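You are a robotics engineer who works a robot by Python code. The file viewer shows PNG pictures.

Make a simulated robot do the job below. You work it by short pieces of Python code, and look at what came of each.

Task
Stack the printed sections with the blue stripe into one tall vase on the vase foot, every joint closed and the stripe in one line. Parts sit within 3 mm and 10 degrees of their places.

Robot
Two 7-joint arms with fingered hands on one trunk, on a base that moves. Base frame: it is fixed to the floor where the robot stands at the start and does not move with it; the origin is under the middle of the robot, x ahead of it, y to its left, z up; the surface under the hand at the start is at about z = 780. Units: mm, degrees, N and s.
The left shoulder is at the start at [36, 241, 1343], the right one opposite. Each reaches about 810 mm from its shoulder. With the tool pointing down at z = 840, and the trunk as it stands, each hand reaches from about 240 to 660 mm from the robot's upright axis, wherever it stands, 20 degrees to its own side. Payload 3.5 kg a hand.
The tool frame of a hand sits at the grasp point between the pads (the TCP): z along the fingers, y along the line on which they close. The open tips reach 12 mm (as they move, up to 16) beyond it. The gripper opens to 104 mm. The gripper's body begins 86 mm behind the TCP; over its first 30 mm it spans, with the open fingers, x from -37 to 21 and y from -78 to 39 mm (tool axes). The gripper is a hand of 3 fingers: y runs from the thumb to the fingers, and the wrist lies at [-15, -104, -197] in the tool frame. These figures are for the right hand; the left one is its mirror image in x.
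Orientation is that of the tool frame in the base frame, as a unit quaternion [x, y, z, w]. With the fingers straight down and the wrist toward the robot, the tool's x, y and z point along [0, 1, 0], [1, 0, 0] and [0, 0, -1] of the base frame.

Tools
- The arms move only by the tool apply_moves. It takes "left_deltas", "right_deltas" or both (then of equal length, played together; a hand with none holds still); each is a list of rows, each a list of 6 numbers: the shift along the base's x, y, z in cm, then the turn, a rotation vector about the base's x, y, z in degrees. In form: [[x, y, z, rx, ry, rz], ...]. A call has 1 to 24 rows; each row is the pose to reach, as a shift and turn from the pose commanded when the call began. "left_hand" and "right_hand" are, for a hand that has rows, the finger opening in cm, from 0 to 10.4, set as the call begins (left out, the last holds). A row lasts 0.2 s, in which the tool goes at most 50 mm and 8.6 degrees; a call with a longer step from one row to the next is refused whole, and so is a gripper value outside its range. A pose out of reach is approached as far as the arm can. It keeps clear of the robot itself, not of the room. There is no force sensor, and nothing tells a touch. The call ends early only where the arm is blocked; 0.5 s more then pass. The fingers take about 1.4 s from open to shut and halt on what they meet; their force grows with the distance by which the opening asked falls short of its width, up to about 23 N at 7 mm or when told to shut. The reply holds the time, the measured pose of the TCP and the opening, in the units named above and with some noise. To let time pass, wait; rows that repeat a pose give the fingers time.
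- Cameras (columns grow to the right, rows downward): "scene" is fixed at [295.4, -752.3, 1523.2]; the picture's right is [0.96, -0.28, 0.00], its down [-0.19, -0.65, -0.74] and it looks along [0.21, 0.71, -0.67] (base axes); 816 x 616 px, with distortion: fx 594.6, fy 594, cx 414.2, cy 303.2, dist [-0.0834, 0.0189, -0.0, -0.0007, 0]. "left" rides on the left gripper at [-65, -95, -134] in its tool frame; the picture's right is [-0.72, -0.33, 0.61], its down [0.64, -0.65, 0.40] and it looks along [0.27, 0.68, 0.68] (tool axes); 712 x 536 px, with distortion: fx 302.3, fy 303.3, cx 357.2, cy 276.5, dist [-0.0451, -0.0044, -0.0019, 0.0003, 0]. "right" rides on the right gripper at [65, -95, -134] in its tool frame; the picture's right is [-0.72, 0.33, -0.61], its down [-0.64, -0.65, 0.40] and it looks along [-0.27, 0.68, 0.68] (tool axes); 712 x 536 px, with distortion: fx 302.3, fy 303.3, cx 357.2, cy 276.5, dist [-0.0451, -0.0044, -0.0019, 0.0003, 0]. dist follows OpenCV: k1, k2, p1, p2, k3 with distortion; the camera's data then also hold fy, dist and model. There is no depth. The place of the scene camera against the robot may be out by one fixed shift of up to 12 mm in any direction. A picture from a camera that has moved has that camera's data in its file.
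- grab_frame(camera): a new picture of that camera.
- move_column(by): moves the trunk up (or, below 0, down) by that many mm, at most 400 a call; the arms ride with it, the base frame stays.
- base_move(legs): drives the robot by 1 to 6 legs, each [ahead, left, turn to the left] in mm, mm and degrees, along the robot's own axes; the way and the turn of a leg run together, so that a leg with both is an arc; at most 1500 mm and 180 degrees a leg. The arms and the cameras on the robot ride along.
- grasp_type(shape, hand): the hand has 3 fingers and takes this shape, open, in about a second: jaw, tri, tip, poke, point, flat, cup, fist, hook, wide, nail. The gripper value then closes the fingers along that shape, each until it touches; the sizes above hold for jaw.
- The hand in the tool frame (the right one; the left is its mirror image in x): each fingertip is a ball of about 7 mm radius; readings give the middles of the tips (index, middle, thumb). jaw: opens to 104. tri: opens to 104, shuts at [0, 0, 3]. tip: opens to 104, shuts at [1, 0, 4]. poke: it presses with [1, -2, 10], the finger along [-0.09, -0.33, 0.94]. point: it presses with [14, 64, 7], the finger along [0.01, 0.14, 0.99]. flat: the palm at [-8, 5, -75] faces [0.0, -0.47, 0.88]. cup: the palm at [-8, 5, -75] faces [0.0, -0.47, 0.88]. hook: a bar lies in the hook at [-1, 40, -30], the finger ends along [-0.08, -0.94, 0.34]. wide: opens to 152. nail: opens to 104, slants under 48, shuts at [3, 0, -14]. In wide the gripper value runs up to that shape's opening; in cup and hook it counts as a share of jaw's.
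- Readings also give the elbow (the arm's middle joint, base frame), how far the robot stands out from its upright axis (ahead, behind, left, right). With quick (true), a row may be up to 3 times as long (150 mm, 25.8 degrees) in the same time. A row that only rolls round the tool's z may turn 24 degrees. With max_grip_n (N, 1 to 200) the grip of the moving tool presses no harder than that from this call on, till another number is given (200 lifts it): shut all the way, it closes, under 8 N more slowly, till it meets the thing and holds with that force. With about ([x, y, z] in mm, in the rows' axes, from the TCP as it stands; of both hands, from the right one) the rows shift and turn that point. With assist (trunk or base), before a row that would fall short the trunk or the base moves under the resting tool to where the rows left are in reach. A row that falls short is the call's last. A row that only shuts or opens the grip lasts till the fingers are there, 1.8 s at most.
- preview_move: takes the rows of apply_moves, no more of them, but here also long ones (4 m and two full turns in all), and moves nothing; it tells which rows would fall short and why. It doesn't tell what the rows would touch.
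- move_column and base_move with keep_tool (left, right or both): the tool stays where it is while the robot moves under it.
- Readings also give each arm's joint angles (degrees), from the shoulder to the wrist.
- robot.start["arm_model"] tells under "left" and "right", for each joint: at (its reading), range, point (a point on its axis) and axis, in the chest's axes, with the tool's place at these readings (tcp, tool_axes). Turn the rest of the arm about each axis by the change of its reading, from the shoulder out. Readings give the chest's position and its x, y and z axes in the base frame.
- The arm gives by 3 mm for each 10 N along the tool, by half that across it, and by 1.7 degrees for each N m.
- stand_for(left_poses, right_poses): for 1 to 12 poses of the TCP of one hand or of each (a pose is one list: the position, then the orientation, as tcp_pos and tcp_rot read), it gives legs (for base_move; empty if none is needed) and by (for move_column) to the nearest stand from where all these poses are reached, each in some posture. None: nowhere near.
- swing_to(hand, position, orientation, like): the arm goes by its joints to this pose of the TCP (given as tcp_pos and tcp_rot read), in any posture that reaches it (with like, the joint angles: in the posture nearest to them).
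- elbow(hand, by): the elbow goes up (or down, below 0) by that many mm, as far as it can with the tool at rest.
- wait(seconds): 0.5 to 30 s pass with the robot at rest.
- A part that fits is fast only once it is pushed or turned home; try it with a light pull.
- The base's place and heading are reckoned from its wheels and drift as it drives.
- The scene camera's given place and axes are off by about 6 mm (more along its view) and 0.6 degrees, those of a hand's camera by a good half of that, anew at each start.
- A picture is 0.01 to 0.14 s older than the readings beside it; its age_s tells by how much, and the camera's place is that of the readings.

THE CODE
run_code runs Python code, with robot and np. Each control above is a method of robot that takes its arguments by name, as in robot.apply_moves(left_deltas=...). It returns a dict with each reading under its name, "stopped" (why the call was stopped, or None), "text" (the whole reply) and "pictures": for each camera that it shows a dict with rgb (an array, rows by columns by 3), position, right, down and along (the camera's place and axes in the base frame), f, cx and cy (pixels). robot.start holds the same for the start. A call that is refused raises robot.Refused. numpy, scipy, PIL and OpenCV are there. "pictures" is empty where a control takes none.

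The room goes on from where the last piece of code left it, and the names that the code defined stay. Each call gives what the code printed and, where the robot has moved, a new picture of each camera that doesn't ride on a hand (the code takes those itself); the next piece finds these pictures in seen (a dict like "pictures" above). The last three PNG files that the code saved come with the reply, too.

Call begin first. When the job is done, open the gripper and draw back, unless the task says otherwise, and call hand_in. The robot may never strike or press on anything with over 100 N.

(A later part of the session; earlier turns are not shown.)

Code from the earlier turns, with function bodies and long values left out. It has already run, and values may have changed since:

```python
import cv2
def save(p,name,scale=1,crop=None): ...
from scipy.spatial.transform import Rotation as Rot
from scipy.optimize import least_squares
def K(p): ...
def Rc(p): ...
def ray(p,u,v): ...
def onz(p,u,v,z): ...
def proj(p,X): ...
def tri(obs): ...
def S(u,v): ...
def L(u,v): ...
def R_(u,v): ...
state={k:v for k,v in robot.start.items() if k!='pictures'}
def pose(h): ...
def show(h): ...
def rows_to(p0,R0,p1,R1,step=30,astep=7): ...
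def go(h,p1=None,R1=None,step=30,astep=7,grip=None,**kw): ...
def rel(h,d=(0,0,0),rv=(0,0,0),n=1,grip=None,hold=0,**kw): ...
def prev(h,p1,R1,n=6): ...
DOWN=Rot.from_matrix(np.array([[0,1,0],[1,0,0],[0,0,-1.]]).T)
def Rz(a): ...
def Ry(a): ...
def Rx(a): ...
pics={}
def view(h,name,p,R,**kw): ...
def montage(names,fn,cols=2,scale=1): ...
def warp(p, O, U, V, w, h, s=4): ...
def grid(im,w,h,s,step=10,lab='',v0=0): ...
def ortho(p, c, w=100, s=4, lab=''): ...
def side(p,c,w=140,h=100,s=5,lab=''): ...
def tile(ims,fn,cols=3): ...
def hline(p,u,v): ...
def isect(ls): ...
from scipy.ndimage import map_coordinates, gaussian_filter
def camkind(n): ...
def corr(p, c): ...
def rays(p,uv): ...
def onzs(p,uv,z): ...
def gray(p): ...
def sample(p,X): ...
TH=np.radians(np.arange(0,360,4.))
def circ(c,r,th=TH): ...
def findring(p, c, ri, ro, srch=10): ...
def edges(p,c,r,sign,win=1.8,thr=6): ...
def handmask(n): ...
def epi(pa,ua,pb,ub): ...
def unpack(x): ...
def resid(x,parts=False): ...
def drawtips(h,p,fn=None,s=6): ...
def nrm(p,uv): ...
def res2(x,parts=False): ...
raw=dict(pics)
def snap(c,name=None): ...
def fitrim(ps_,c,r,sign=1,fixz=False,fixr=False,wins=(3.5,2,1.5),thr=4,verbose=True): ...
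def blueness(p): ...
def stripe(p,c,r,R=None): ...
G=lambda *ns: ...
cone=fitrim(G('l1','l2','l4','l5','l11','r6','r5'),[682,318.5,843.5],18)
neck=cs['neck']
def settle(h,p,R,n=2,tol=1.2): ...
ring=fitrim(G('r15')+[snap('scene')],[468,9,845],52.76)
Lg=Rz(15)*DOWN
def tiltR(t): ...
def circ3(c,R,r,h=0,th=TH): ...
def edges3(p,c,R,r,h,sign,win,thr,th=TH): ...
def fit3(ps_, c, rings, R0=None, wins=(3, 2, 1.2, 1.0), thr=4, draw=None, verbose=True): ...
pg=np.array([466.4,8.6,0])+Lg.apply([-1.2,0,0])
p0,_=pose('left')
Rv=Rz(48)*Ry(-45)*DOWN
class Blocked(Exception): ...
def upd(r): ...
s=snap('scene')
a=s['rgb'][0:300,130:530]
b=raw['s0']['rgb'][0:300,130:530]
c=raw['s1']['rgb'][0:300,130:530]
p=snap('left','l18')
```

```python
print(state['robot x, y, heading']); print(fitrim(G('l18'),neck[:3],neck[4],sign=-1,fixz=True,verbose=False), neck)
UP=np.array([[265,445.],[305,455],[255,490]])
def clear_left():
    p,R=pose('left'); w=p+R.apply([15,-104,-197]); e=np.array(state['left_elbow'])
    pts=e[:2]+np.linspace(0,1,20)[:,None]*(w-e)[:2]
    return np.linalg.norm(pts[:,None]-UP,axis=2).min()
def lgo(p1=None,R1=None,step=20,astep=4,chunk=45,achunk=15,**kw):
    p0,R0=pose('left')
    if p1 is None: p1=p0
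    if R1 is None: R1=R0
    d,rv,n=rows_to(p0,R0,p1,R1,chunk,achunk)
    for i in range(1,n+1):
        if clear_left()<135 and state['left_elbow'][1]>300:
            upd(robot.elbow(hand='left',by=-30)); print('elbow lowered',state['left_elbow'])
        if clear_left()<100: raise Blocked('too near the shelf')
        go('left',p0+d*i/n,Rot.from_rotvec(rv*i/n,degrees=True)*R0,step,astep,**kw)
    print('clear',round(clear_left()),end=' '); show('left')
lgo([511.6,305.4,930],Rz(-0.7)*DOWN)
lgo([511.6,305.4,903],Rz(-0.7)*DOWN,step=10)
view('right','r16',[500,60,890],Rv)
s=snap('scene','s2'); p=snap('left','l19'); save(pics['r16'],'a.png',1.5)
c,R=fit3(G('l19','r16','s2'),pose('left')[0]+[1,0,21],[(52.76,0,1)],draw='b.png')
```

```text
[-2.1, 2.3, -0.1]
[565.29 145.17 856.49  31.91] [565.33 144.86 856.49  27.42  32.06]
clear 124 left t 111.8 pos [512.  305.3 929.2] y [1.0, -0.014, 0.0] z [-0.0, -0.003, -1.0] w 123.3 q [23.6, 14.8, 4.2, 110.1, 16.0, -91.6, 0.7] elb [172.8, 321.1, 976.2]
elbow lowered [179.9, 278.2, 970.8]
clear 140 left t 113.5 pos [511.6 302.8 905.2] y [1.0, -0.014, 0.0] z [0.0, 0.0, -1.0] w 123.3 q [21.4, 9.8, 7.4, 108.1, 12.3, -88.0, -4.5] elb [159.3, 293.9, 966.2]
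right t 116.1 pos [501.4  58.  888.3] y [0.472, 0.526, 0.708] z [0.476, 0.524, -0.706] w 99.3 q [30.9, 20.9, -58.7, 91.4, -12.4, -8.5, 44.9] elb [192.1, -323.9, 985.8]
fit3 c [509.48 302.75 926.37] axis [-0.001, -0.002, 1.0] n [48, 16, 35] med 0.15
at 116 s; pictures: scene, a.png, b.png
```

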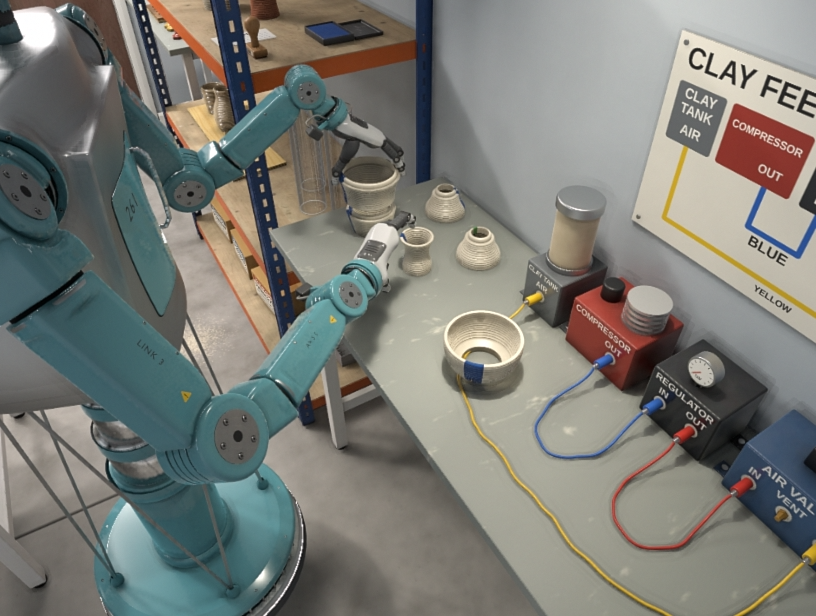

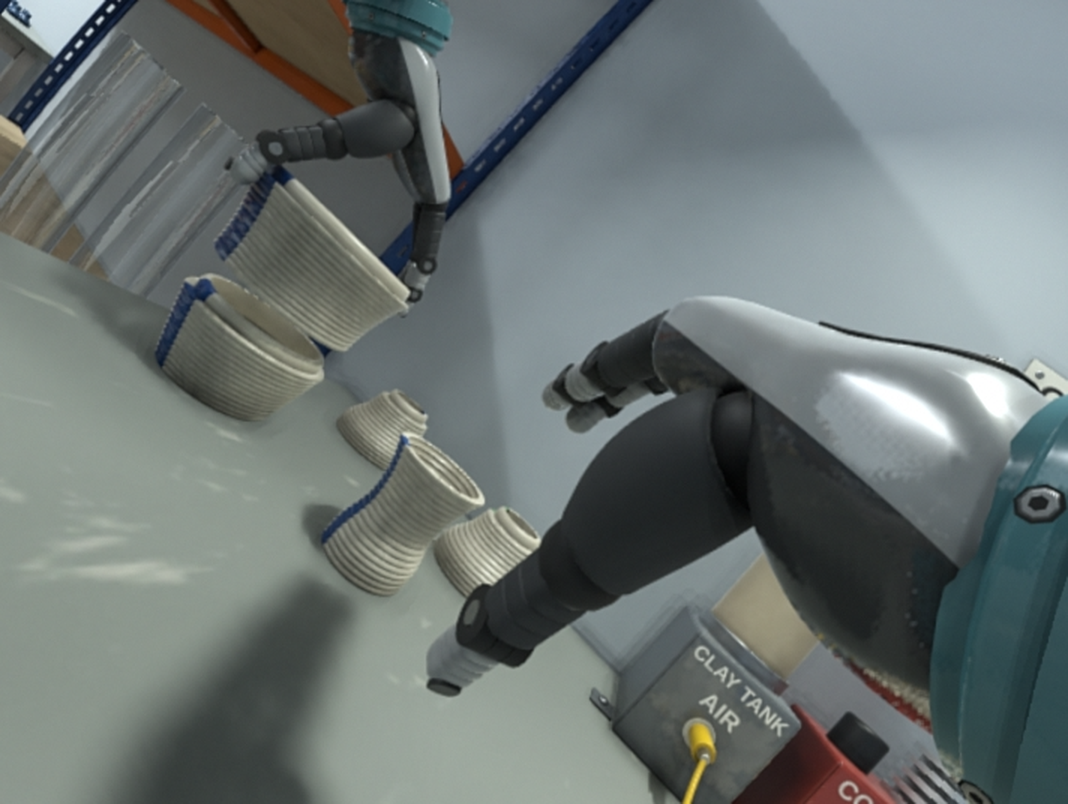

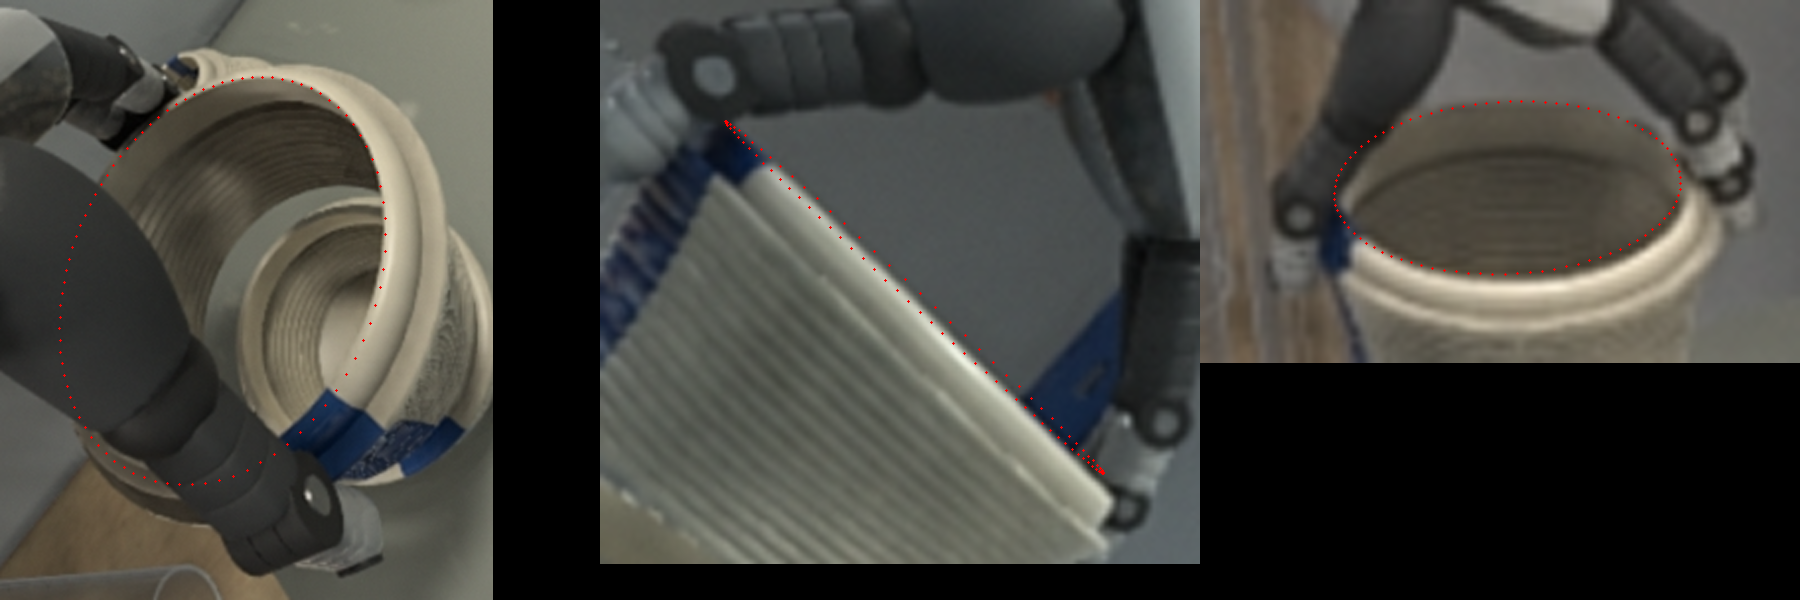

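```python
c,R=fit3(G('l19','s2'),[513,304,923],[(52.76,0,1)],R0=tiltR([1,2]),draw='b.png')
print('bottom centre',c+R.apply([0,0,-64]))
c1,R1=fit3(G('l19'),c,[(52.76,0,1)],R0=R); print('bottom centre',c1+R1.apply([0,0,-64]))
tile([side(pics[n],[511.6,305.4,870],160,180,5) for n in('r16','s2')],'a.png',2)
print(stripe(pics['l19'],c,54,R))
```

```text
fit3 c [512.56 302.76 924.  ] axis [0.01, -0.022, 1.0] n [47, 43] med 0.06
bottom centre [511.94 304.14 860.02]
fit3 c [513.17 302.75 924.16] axis [0.011, -0.046, 0.999] n [49] med 0.1
bottom centre [512.49 305.69 860.23]
(np.float64(-170.4), 15.75)
at 116 s; pictures: b.png, a.png
```

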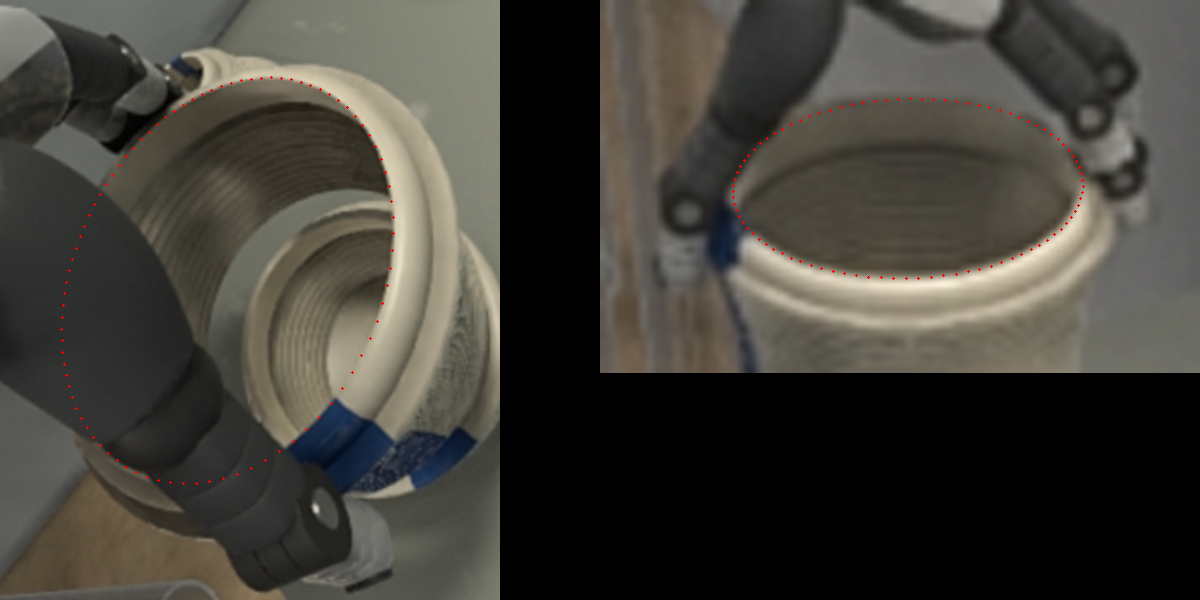

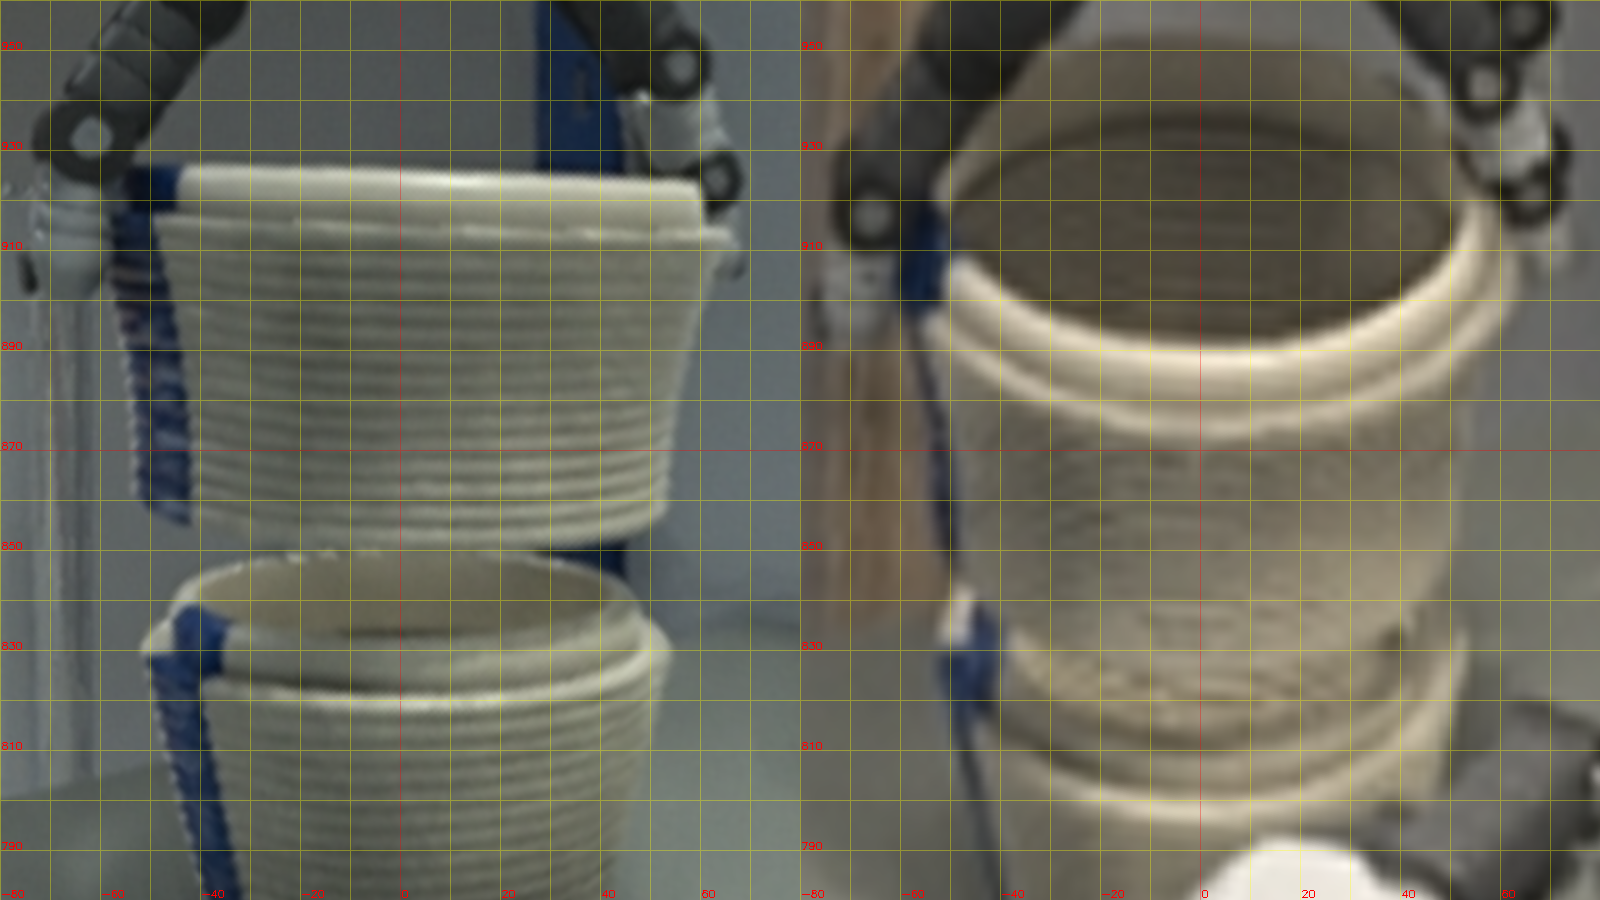

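```python
rel('left',(-0.3,0,-13),(-2.2,-0.6,0),n=5,hold=2,about=[0.7,2.3,-45]); show('left')
s=snap('scene','s3'); p=snap('left','l20'); q=snap('right','r17')
c,R=fit3(G('l20','s3'),[512,305,911],[(52.76,0,1)]); print('bottom',c+R.apply([0,0,-64]))
c,R=fit3(G('l20'),c,[(52.76,0,1)]); print('bottom',c+R.apply([0,0,-64]))
tile([side(pics[n],[511.6,305.4,860],160,160,5) for n in('r17','s3')],'a.png',2)
tile([ortho(p,[511.6,305.4,844],140,6)],'b.png',1)
```

```text
left t 117.5 pos [510.4 305.5 889.3] y [1.0, -0.014, 0.007] z [0.007, -0.035, -0.999] w 122.8 q [19.3, 13.5, 5.9, 106.7, 16.9, -83.9, -1.3] elb [152.0, 312.5, 968.0]
fit3 c [511.52 304.75 911.59] axis [-0.004, -0.022, 1.0] n [53, 46] med 0.08
bottom [511.78 306.19 847.61]
fit3 c [511.77 304.69 911.7 ] axis [0.001, -0.031, 1.0] n [54] med 0.12
bottom [511.71 306.66 847.73]
at 118 s; pictures: scene, a.png, b.png
```

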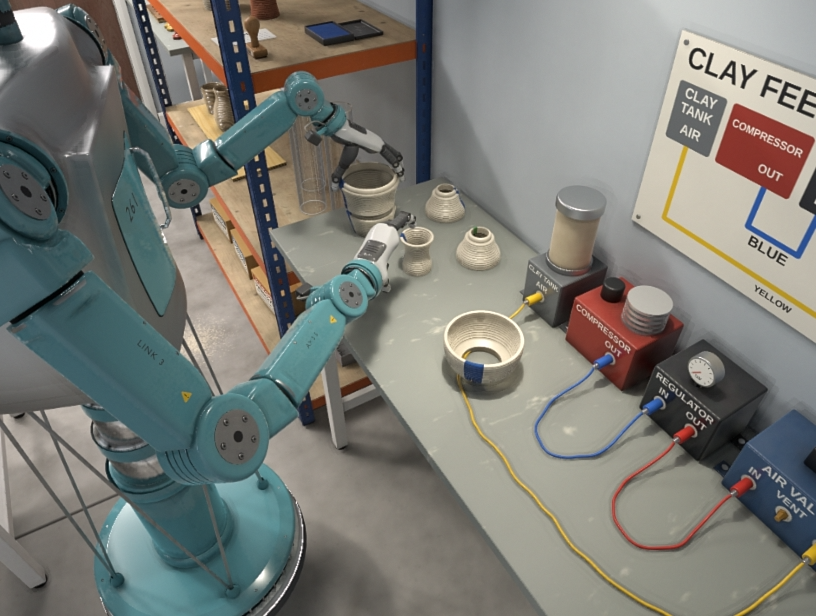

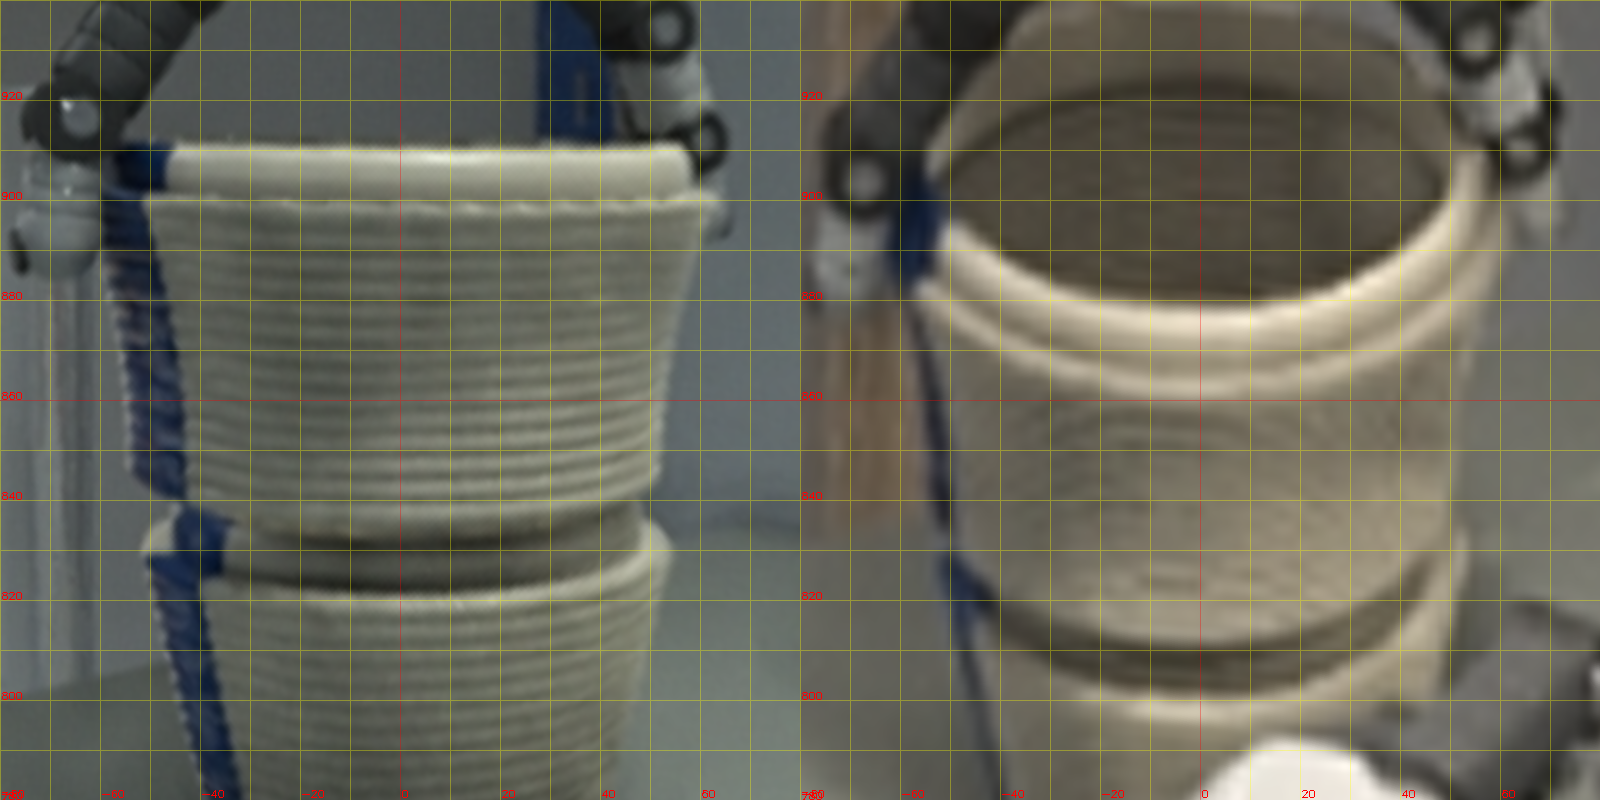

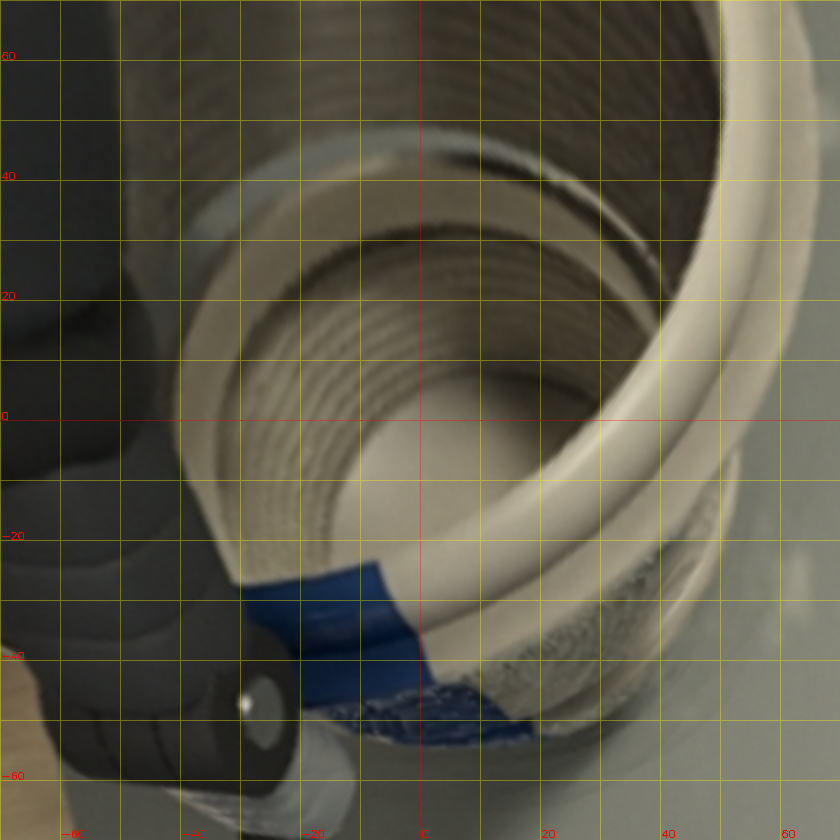

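```python
rel('left',(1.4,-1.2,0),n=1,hold=2)
rel('left',(0,0,-10),n=6,hold=2); show('left')
q=snap('right','r18')
rel('left',(0,0,-6),n=4,hold=2); show('left')
s=snap('scene','s4'); p=snap('left','l21'); q=snap('right','r19')
c,R=fit3(G('l21','s4'),[512,305,896],[(52.76,0,1)])
tile([side(pics[n],[511.6,305.4,850],160,150,5) for n in('r18','r19')],'a.png',2)
```

```text
left t 119.9 pos [513.  305.2 879.4] y [1.0, -0.014, 0.007] z [0.007, -0.033, -0.999] w 122.8 q [18.9, 13.3, 5.6, 104.9, 16.6, -81.7, -1.7] elb [151.2, 313.4, 966.2]
left t 121.2 pos [512.7 305.6 876.6] y [1.0, -0.017, 0.013] z [0.012, -0.035, -0.999] w 122.9 q [18.3, 13.3, 5.7, 104.8, 16.7, -80.7, -1.9] elb [146.3, 312.6, 962.0]
fit3 c [511.58 305.95 896.89] axis [-0.004, -0.006, 1.0] n [53, 38] med 0.1
at 121 s; pictures: scene, a.png
```

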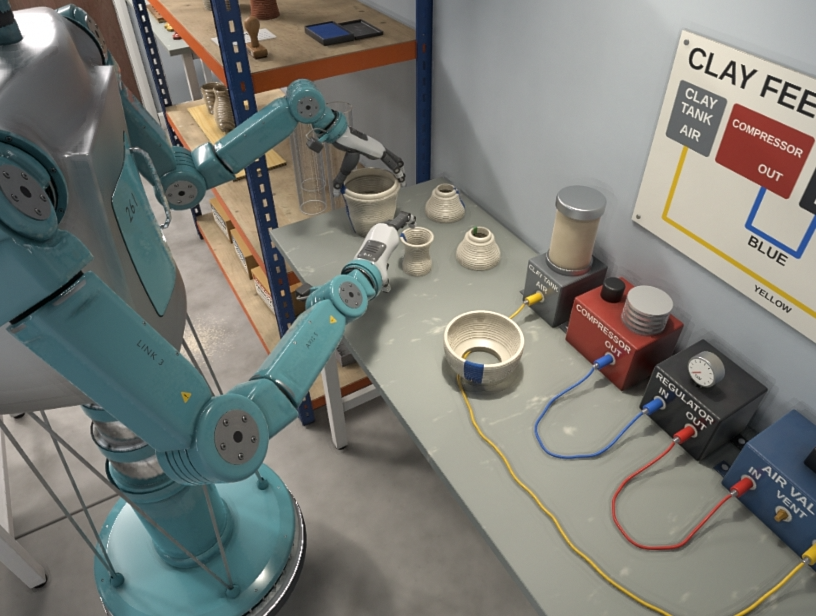

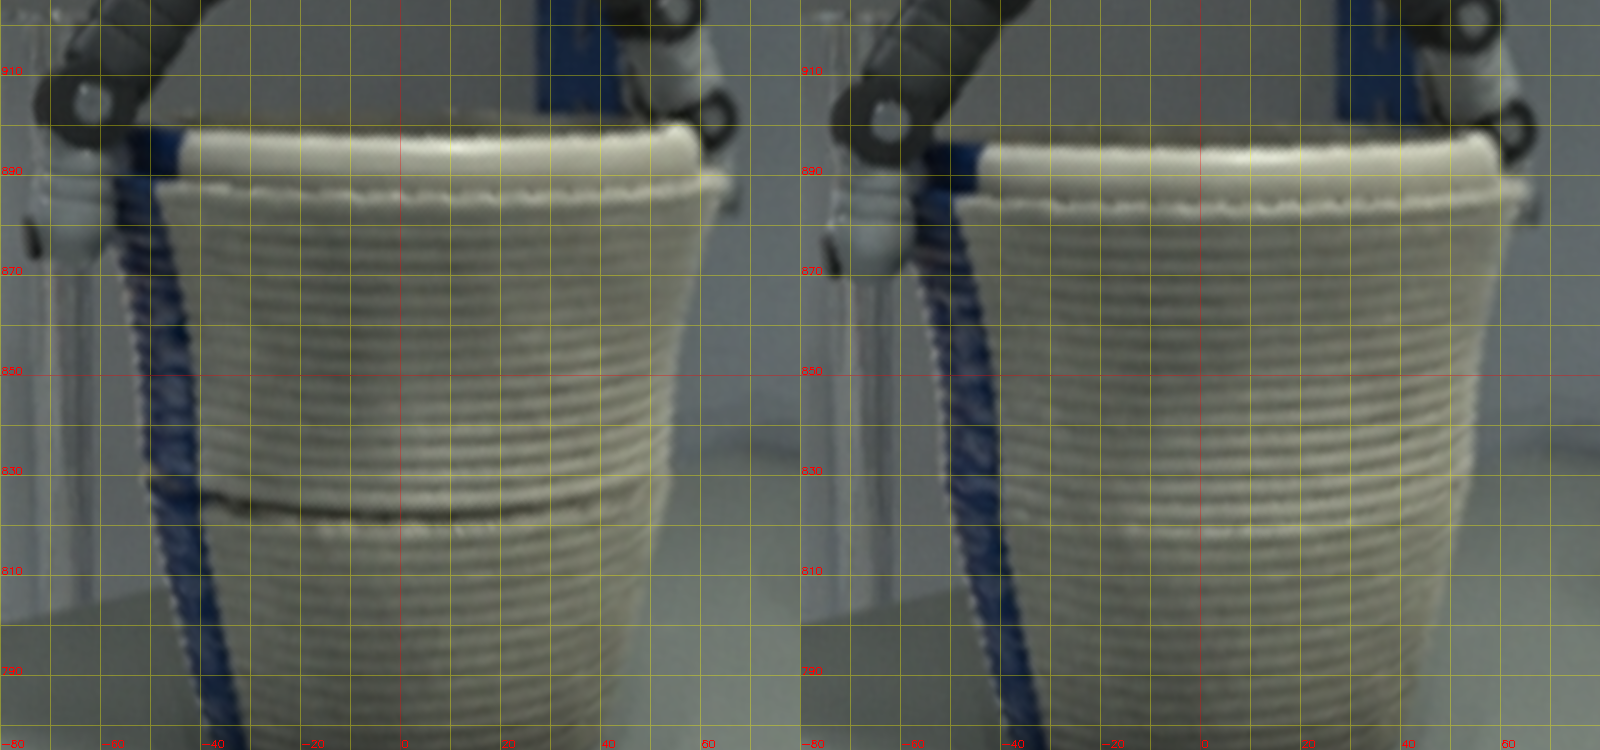

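```python
rel('left',(0,0,1.5),n=1,hold=1)
rel('left',grip=150,hold=3)
rel('left',(0,0,25),n=3); 
lgo([511,300,965],Rz(0)*DOWN)
p=snap('left','l22'); s=snap('scene','s5'); q=snap('right','r20')
st1=fitrim(G('l22','s5'),[511.6,305.6,897],52.76,fixr=True); print(stripe(p,st1,54))
save(p,'a.png',1.5); tile([side(q,[511.6,305.4,850],160,150,5)],'b.png',1)
```

```text
elbow lowered [156.3, 315.5, 970.0]
elbow lowered [169.2, 318.6, 974.3]
clear 126 left t 127.4 pos [513.2 298.4 964.3] y [1.0, -0.006, -0.006] z [-0.006, 0.0, -1.0] w 149.0 q [28.2, 15.0, 3.2, 112.5, 15.5, -98.3, 2.6] elb [194.1, 321.9, 985.8]
rim [511.77 306.23 897.15  52.76] n [61, 53] med 0.3
(np.float64(-175.8), 27.5)
at 127 s; pictures: scene, a.png, b.png
```

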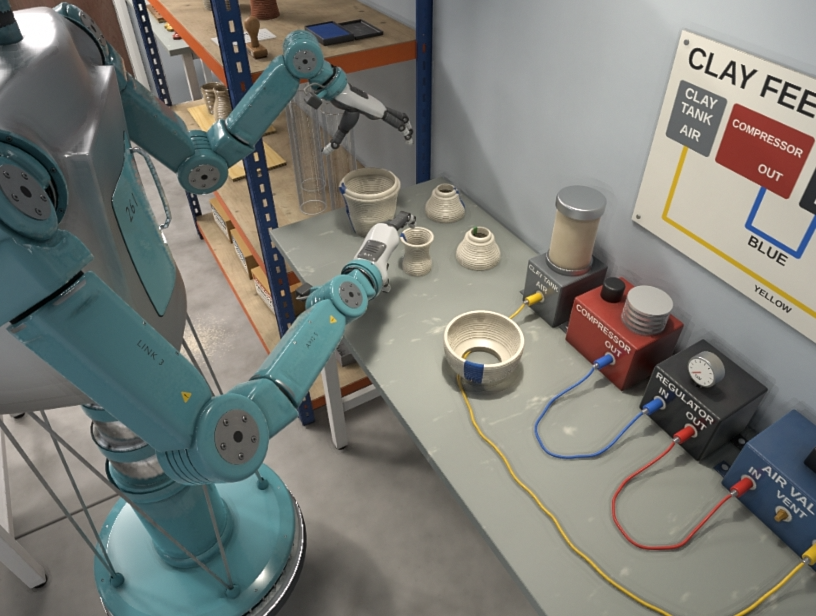

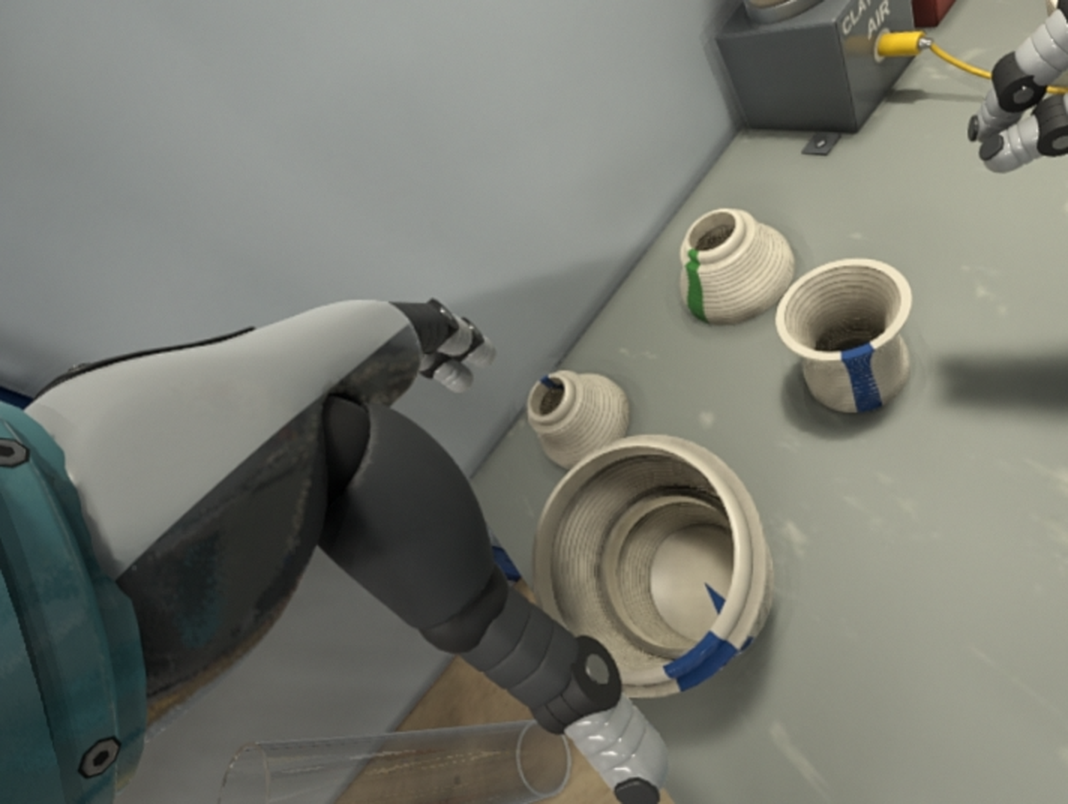

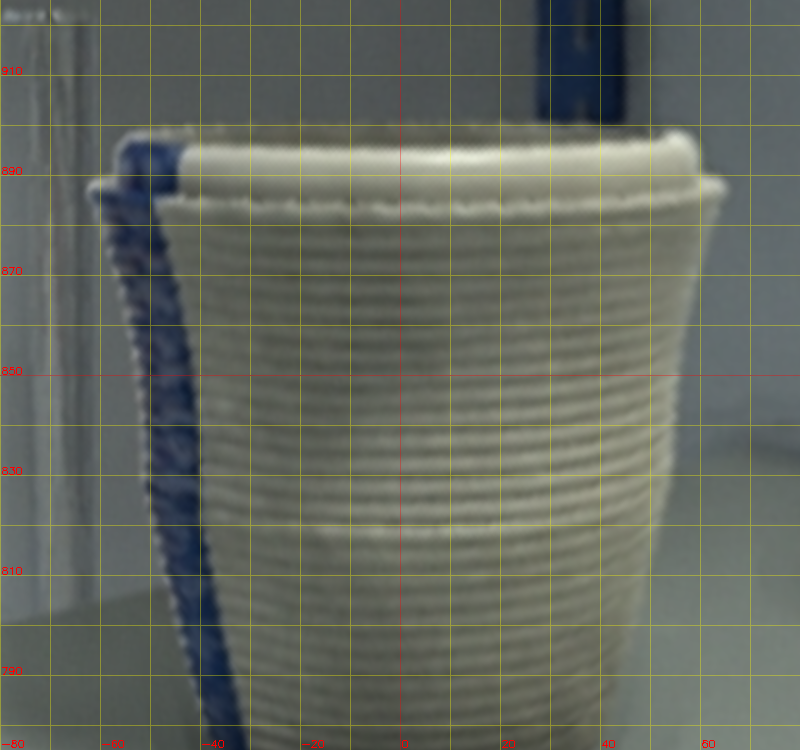

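```python
go('right',[470,-120,930],Rz(20)*Ry(-30)*DOWN)
go('right',[500,-330,930],Rz(0)*Ry(-20)*DOWN); show('right')
upd(robot.grasp_type(shape='jaw',hand='left'))
lgo([560,230,965],Rz(25)*DOWN)
def P7(p,R): return list(map(float,np.r_[p,R.as_quat()]))
for yaw in (30,45,55):
    print(yaw,robot.stand_for(left_poses=[P7([683,319,826],Rz(yaw)*DOWN),P7([683,319,920],Rz(yaw)*DOWN)])['text'])
prev('left',[683,319,826],Rz(45)*DOWN)
```

```text
right t 131.2 pos [ 499.8 -333.2  929.9] y [0.938, 0.0, 0.345] z [0.345, -0.003, -0.938] w 99.3 q [18.7, 66.2, -34.7, 119.9, 11.4, -47.5, 62.5] elb [107.5, -508.9, 1118.3]
elbow lowered [193.4, 321.1, 987.9]
clear 162 left t 135.2 pos [558.6 226.4 965.7] y [0.905, 0.425, -0.003] z [-0.003, -0.001, -1.0] w 98.2 q [38.8, 10.0, -17.5, 100.7, -4.9, -101.2, 37.4] elb [240.5, 284.6, 1010.4]
30 legs: []
by: -200.0
45 legs: [[75.0, 0.0, 0.0]]
by: -100.0
55 legs: [[75.0, 0.0, 0.0]]
by: -100.0
left hand would fall short: row 6 (row 6: the arm is stretched; short by 9.0 mm and 1.0 degrees; the last pose is in reach with the trunk moved by -100.0 mm; with assist the robot looks for a place from which the rows are in reach)
left fingertips at the last pose, as now bent (base frame): [[731.0, 359.0, 821.0], [719.0, 371.0, 820.0], [643.0, 280.0, 822.0]]
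at 135 s; pictures: scene
```

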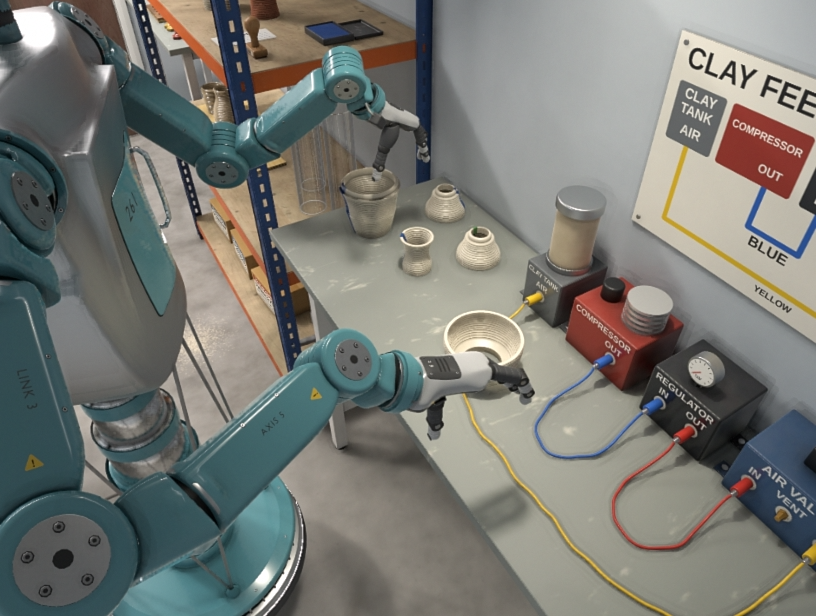

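```python
Lc=Rz(45)*DOWN
lgo([650,280,950],Rz(40)*DOWN,grip=84)
lgo([670,310,895],Lc)
upd(robot.move_column(by=-90,keep_tool='both')); show('left'); show('right'); print(state['chest position'],clear_left())
prev('left',[683,319,826],Lc)
p=snap('left','l23'); print(fitrim([p],cone[:3],cone[3],fixz=True)); print(state['left_fingertips'])
save(p,'a.png',1.5)
```

```text
clear 164 left t 137.8 pos [649.3 278.3 951.1] y [0.763, 0.647, -0.003] z [-0.003, -0.001, -1.0] w 87.6 q [55.3, 10.9, -21.8, 67.4, -5.0, -89.5, 51.0] elb [301.5, 285.0, 1071.1]
clear 172 left t 139.6 pos [672.3 311.9 894.6] y [0.709, 0.705, -0.005] z [-0.005, -0.002, -1.0] w 82.3 q [58.6, 9.5, -21.1, 47.3, -7.4, -75.2, 55.8] elb [311.8, 279.1, 1083.7]
left t 141.7 pos [671.3 311.1 896.1] y [0.707, 0.707, -0.003] z [-0.003, -0.001, -1.0] w 82.3 q [62.1, 13.5, -19.9, 69.0, -4.5, -94.3, 51.0] elb [329.2, 304.2, 994.0]
right t 141.7 pos [ 499.5 -331.2  931. ] y [0.939, 0.001, 0.344] z [0.344, -0.004, -0.939] w 99.3 q [25.1, 78.1, -26.9, 133.3, 25.0, -55.5, 63.7] elb [127.4, -531.1, 1089.1]
[60.5, -0.8, 1158.6] 152.72943396739217
every row is in reach
left fingertips at the last pose, as now bent (base frame): [[723.0, 350.0, 820.0], [711.0, 362.0, 820.0], [649.0, 284.0, 821.0]]
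rim [684.92 317.95 840.73  17.85] n [68] med 0.1
[684.92 317.95 840.73  17.85]
[[-6.0, 48.6, 4.8], [10.6, 49.4, 4.1], [-0.4, -49.7, 3.5]]
at 142 s; pictures: scene, a.png
```

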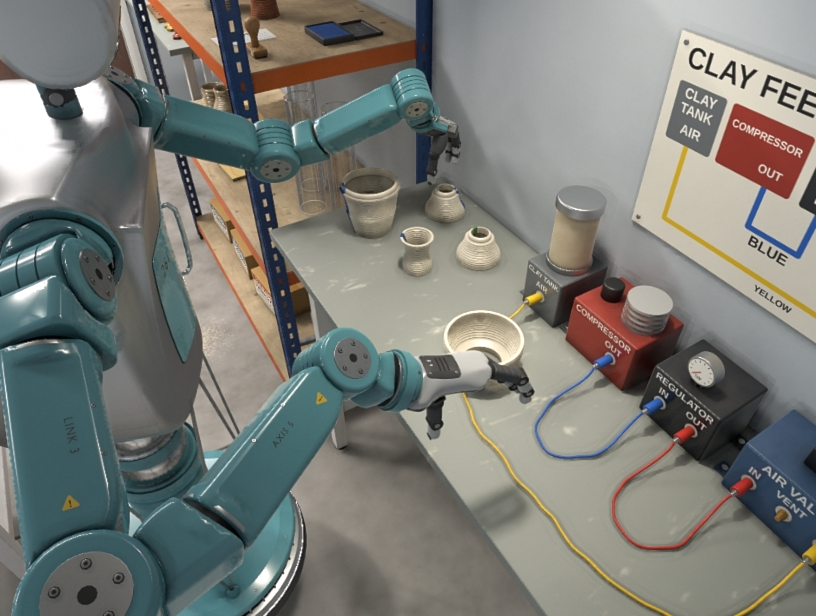

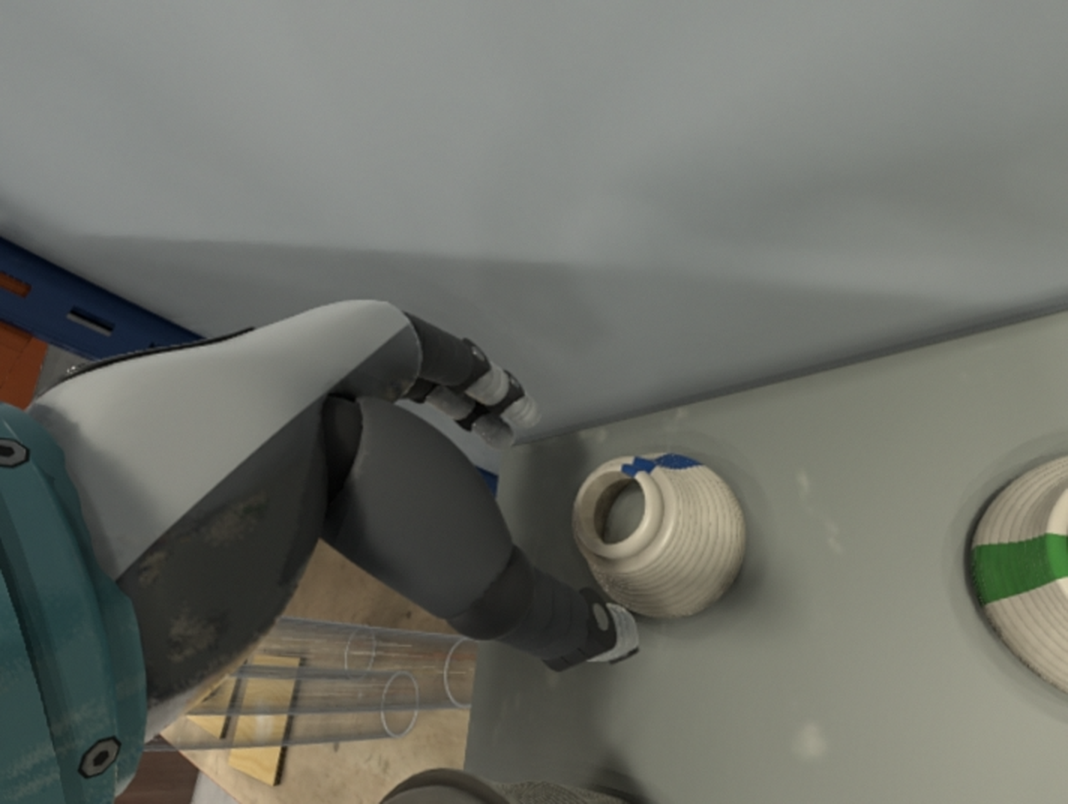

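```python
pg=np.array([684.2,318.7,0])+Lc.apply([-1,0,0])
lgo(pg+[0,0,862],Lc,step=12); lgo(pg+[0,0,827],Lc,step=8)
rel('left',grip=70,hold=1)
rel('left',grip=40,hold=5,max_grip_n=12); show('left'); print(state['left_fingertips'])
p=snap('left','l24')
rel('left',(0,0,20),n=4,hold=2); show('left')
p=snap('left','l25'); montage(['l24','l25'],'a.png',2,1.2)
```

```text
clear 160 left t 142.9 pos [685.5 318.2 859.8] y [0.707, 0.707, -0.003] z [-0.004, -0.0, -1.0] w 82.3 q [62.1, 12.6, -20.1, 60.9, -5.2, -86.6, 52.2] elb [331.4, 297.4, 994.2]
clear 161 left t 144.3 pos [684.9 317.5 826.5] y [0.707, 0.707, 0.001] z [0.007, -0.005, -1.0] w 82.3 q [59.7, 12.1, -20.2, 58.1, -6.1, -81.6, 54.1] elb [326.0, 295.8, 984.8]
left t 147.5 pos [685.7 318.3 828.1] y [0.709, 0.705, 0.0] z [0.005, -0.004, -1.0] w 55.0 q [59.7, 12.2, -20.2, 58.2, -6.1, -81.6, 54.0] elb [324.5, 293.4, 984.2]
[[-5.9, 34.3, 3.7], [10.8, 35.2, 3.6], [0.3, -35.4, 3.4]]
left t 148.8 pos [684.8 317.2 848.3] y [0.707, 0.707, -0.0] z [0.003, -0.003, -1.0] w 54.7 q [60.7, 12.5, -19.8, 60.6, -5.7, -84.8, 52.8] elb [330.5, 298.6, 986.6]
at 149 s; pictures: scene, a.png
```

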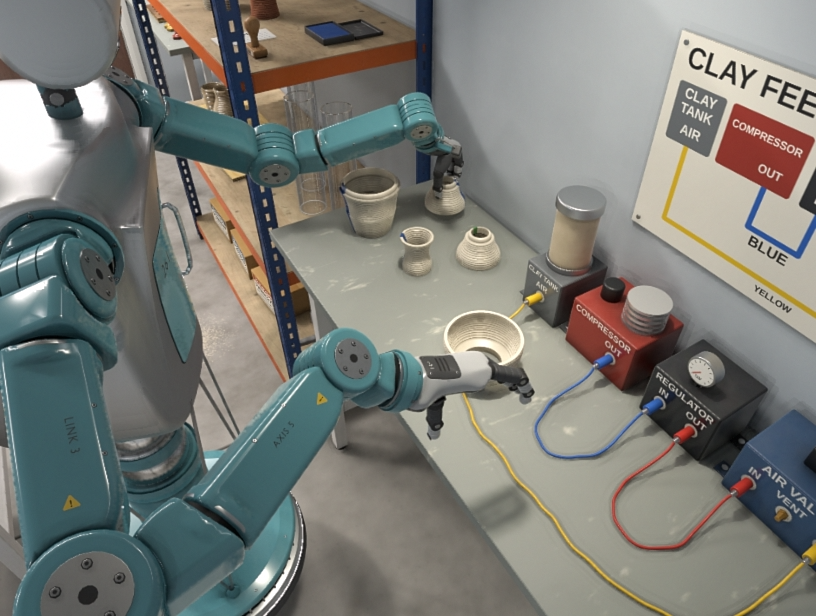

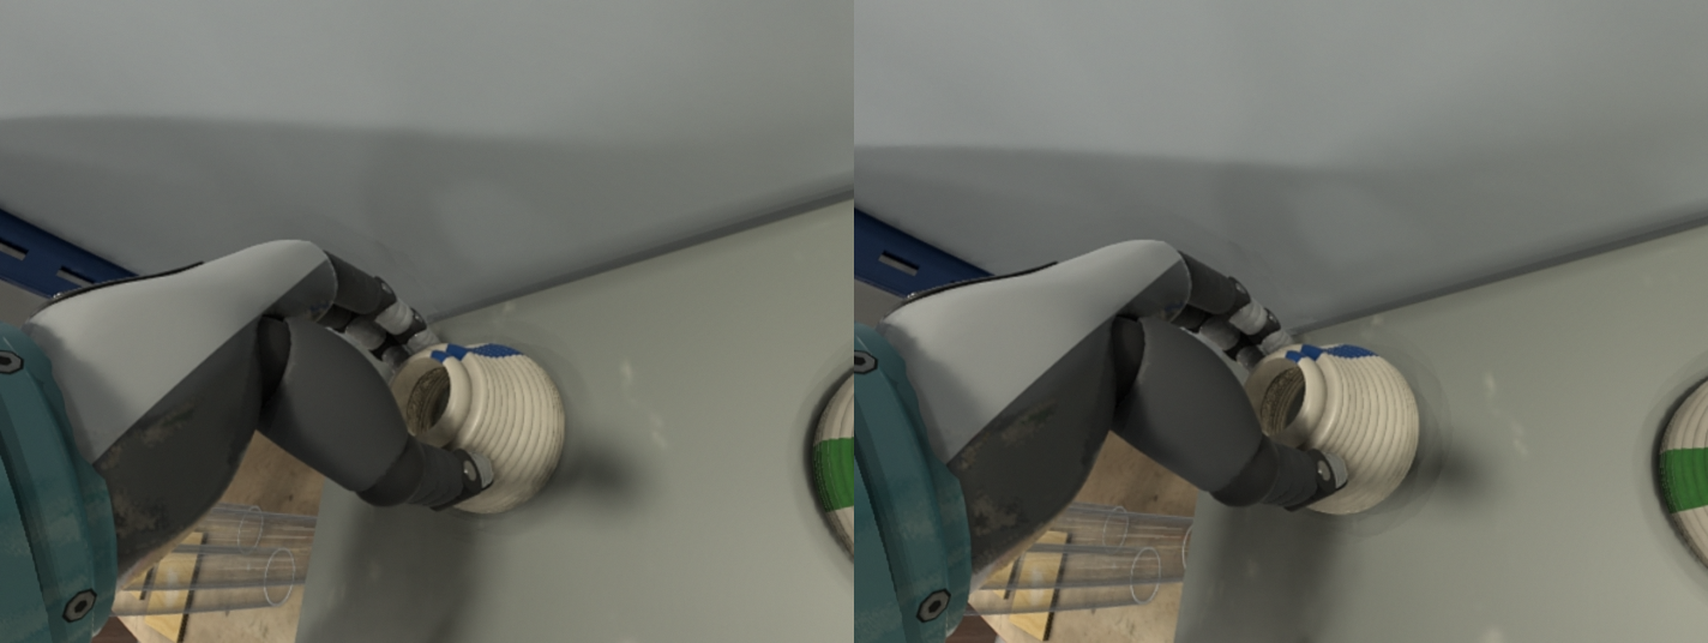

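```python
lgo([680,317,925],Lc,step=15)
lgo([620,190,925],Rz(20)*DOWN)
upd(robot.move_column(by=130,keep_tool='both')); show('left'); show('right')
lgo([500,120,925],Rz(-15)*DOWN)
lgo([425,130,900],Rz(-60)*DOWN)
```

```text
clear 162 left t 150.8 pos [680.8 318.6 925.3] y [0.707, 0.707, -0.001] z [-0.002, 0.001, -1.0] w 54.7 q [66.3, 13.0, -18.6, 66.4, -5.0, -95.5, 48.3] elb [344.8, 298.0, 1013.3]
clear 165 left t 154.3 pos [621.4 190.4 926.3] y [0.937, 0.348, -0.004] z [-0.007, 0.007, -1.0] w 54.5 q [58.0, 12.3, -28.3, 92.1, 5.7, -103.5, 42.5] elb [321.0, 289.9, 972.4]
left t 156.9 pos [621.9 190.6 925.9] y [0.937, 0.348, -0.005] z [-0.007, 0.005, -1.0] w 54.5 q [46.9, 10.4, -32.5, 71.3, 2.4, -78.8, 46.6] elb [267.6, 282.1, 1079.5]
right t 156.9 pos [ 499.5 -331.   930. ] y [0.939, 0.002, 0.344] z [0.344, -0.004, -0.939] w 99.3 q [16.6, 61.1, -37.0, 113.1, 6.1, -43.3, 62.6] elb [101.7, -495.5, 1131.9]
elbow lowered [192.4, 270.8, 1021.9]
clear 173 left t 162.1 pos [500.  118.3 925.3] y [0.966, -0.258, 0.006] z [0.006, -0.001, -1.0] w 53.7 q [25.4, 12.2, -26.8, 105.1, 11.6, -81.9, 15.9] elb [181.2, 293.9, 1017.7]
clear 122 left t 166.3 pos [425.3 128.9 901.5] y [0.499, -0.867, 0.001] z [-0.003, -0.003, -1.0] w 53.7 q [22.5, 28.3, -28.8, 107.8, 50.4, -74.4, -24.5] elb [155.3, 369.7, 1033.6]
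at 166 s; pictures: scene
```

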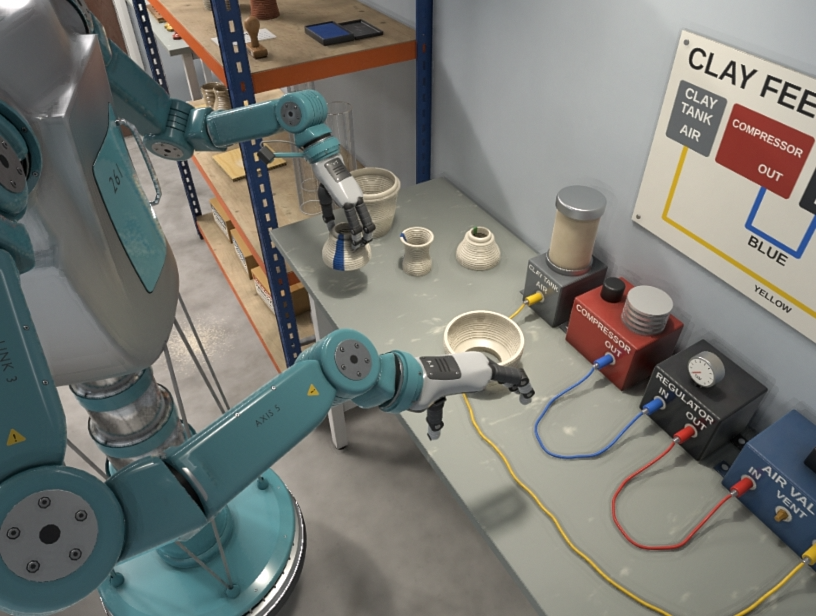

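```python
upd(robot.elbow(hand='left',by=-30))
lgo([432,145,860],Rz(-68)*DOWN)
lgo([432,145,834],Rz(-68)*DOWN,step=8)
rel('left',(0,0,-7),n=4,hold=2); show('left')
rel('left',grip=85,hold=3)
rel('left',(0,0,60),n=5)
lgo([450,170,930],Rz(-20)*DOWN)
p=snap('left','l26'); s=snap('scene')
cone2=fitrim([p,s],[432,145,841.5],17.7,fixr=True); print(stripe(p,cone2,19)); save(p,'a.png',1.5)
```

```text
clear 151 left t 168.2 pos [432.6 146.2 858.5] y [0.373, -0.928, -0.004] z [-0.001, 0.004, -1.0] w 53.7 q [18.4, 18.1, -16.9, 96.8, 49.2, -80.1, -48.0] elb [142.4, 322.2, 1009.8]
clear 154 left t 169.4 pos [431.5 144.1 833.6] y [0.375, -0.927, -0.004] z [-0.001, 0.004, -1.0] w 54.2 q [17.3, 17.5, -17.6, 93.0, 48.9, -76.3, -51.0] elb [140.5, 319.3, 1006.9]
left t 170.8 pos [431.5 145.4 828.1] y [0.373, -0.928, 0.0] z [0.002, 0.0, -1.0] w 53.8 q [16.7, 16.6, -16.6, 92.4, 48.4, -76.2, -52.3] elb [135.8, 320.5, 1008.8]
clear 186 left t 178.7 pos [451.  170.5 928.2] y [0.94, -0.341, 0.003] z [0.002, -0.003, -1.0] w 87.2 q [13.6, 12.0, -12.4, 117.3, 16.6, -86.1, -0.1] elb [121.9, 295.4, 995.1]
rim [432.15 145.89 840.45  17.7 ] n [90, 88] med 0.41
(np.float64(-127.4), 29.25)
at 179 s; pictures: scene, a.png
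```

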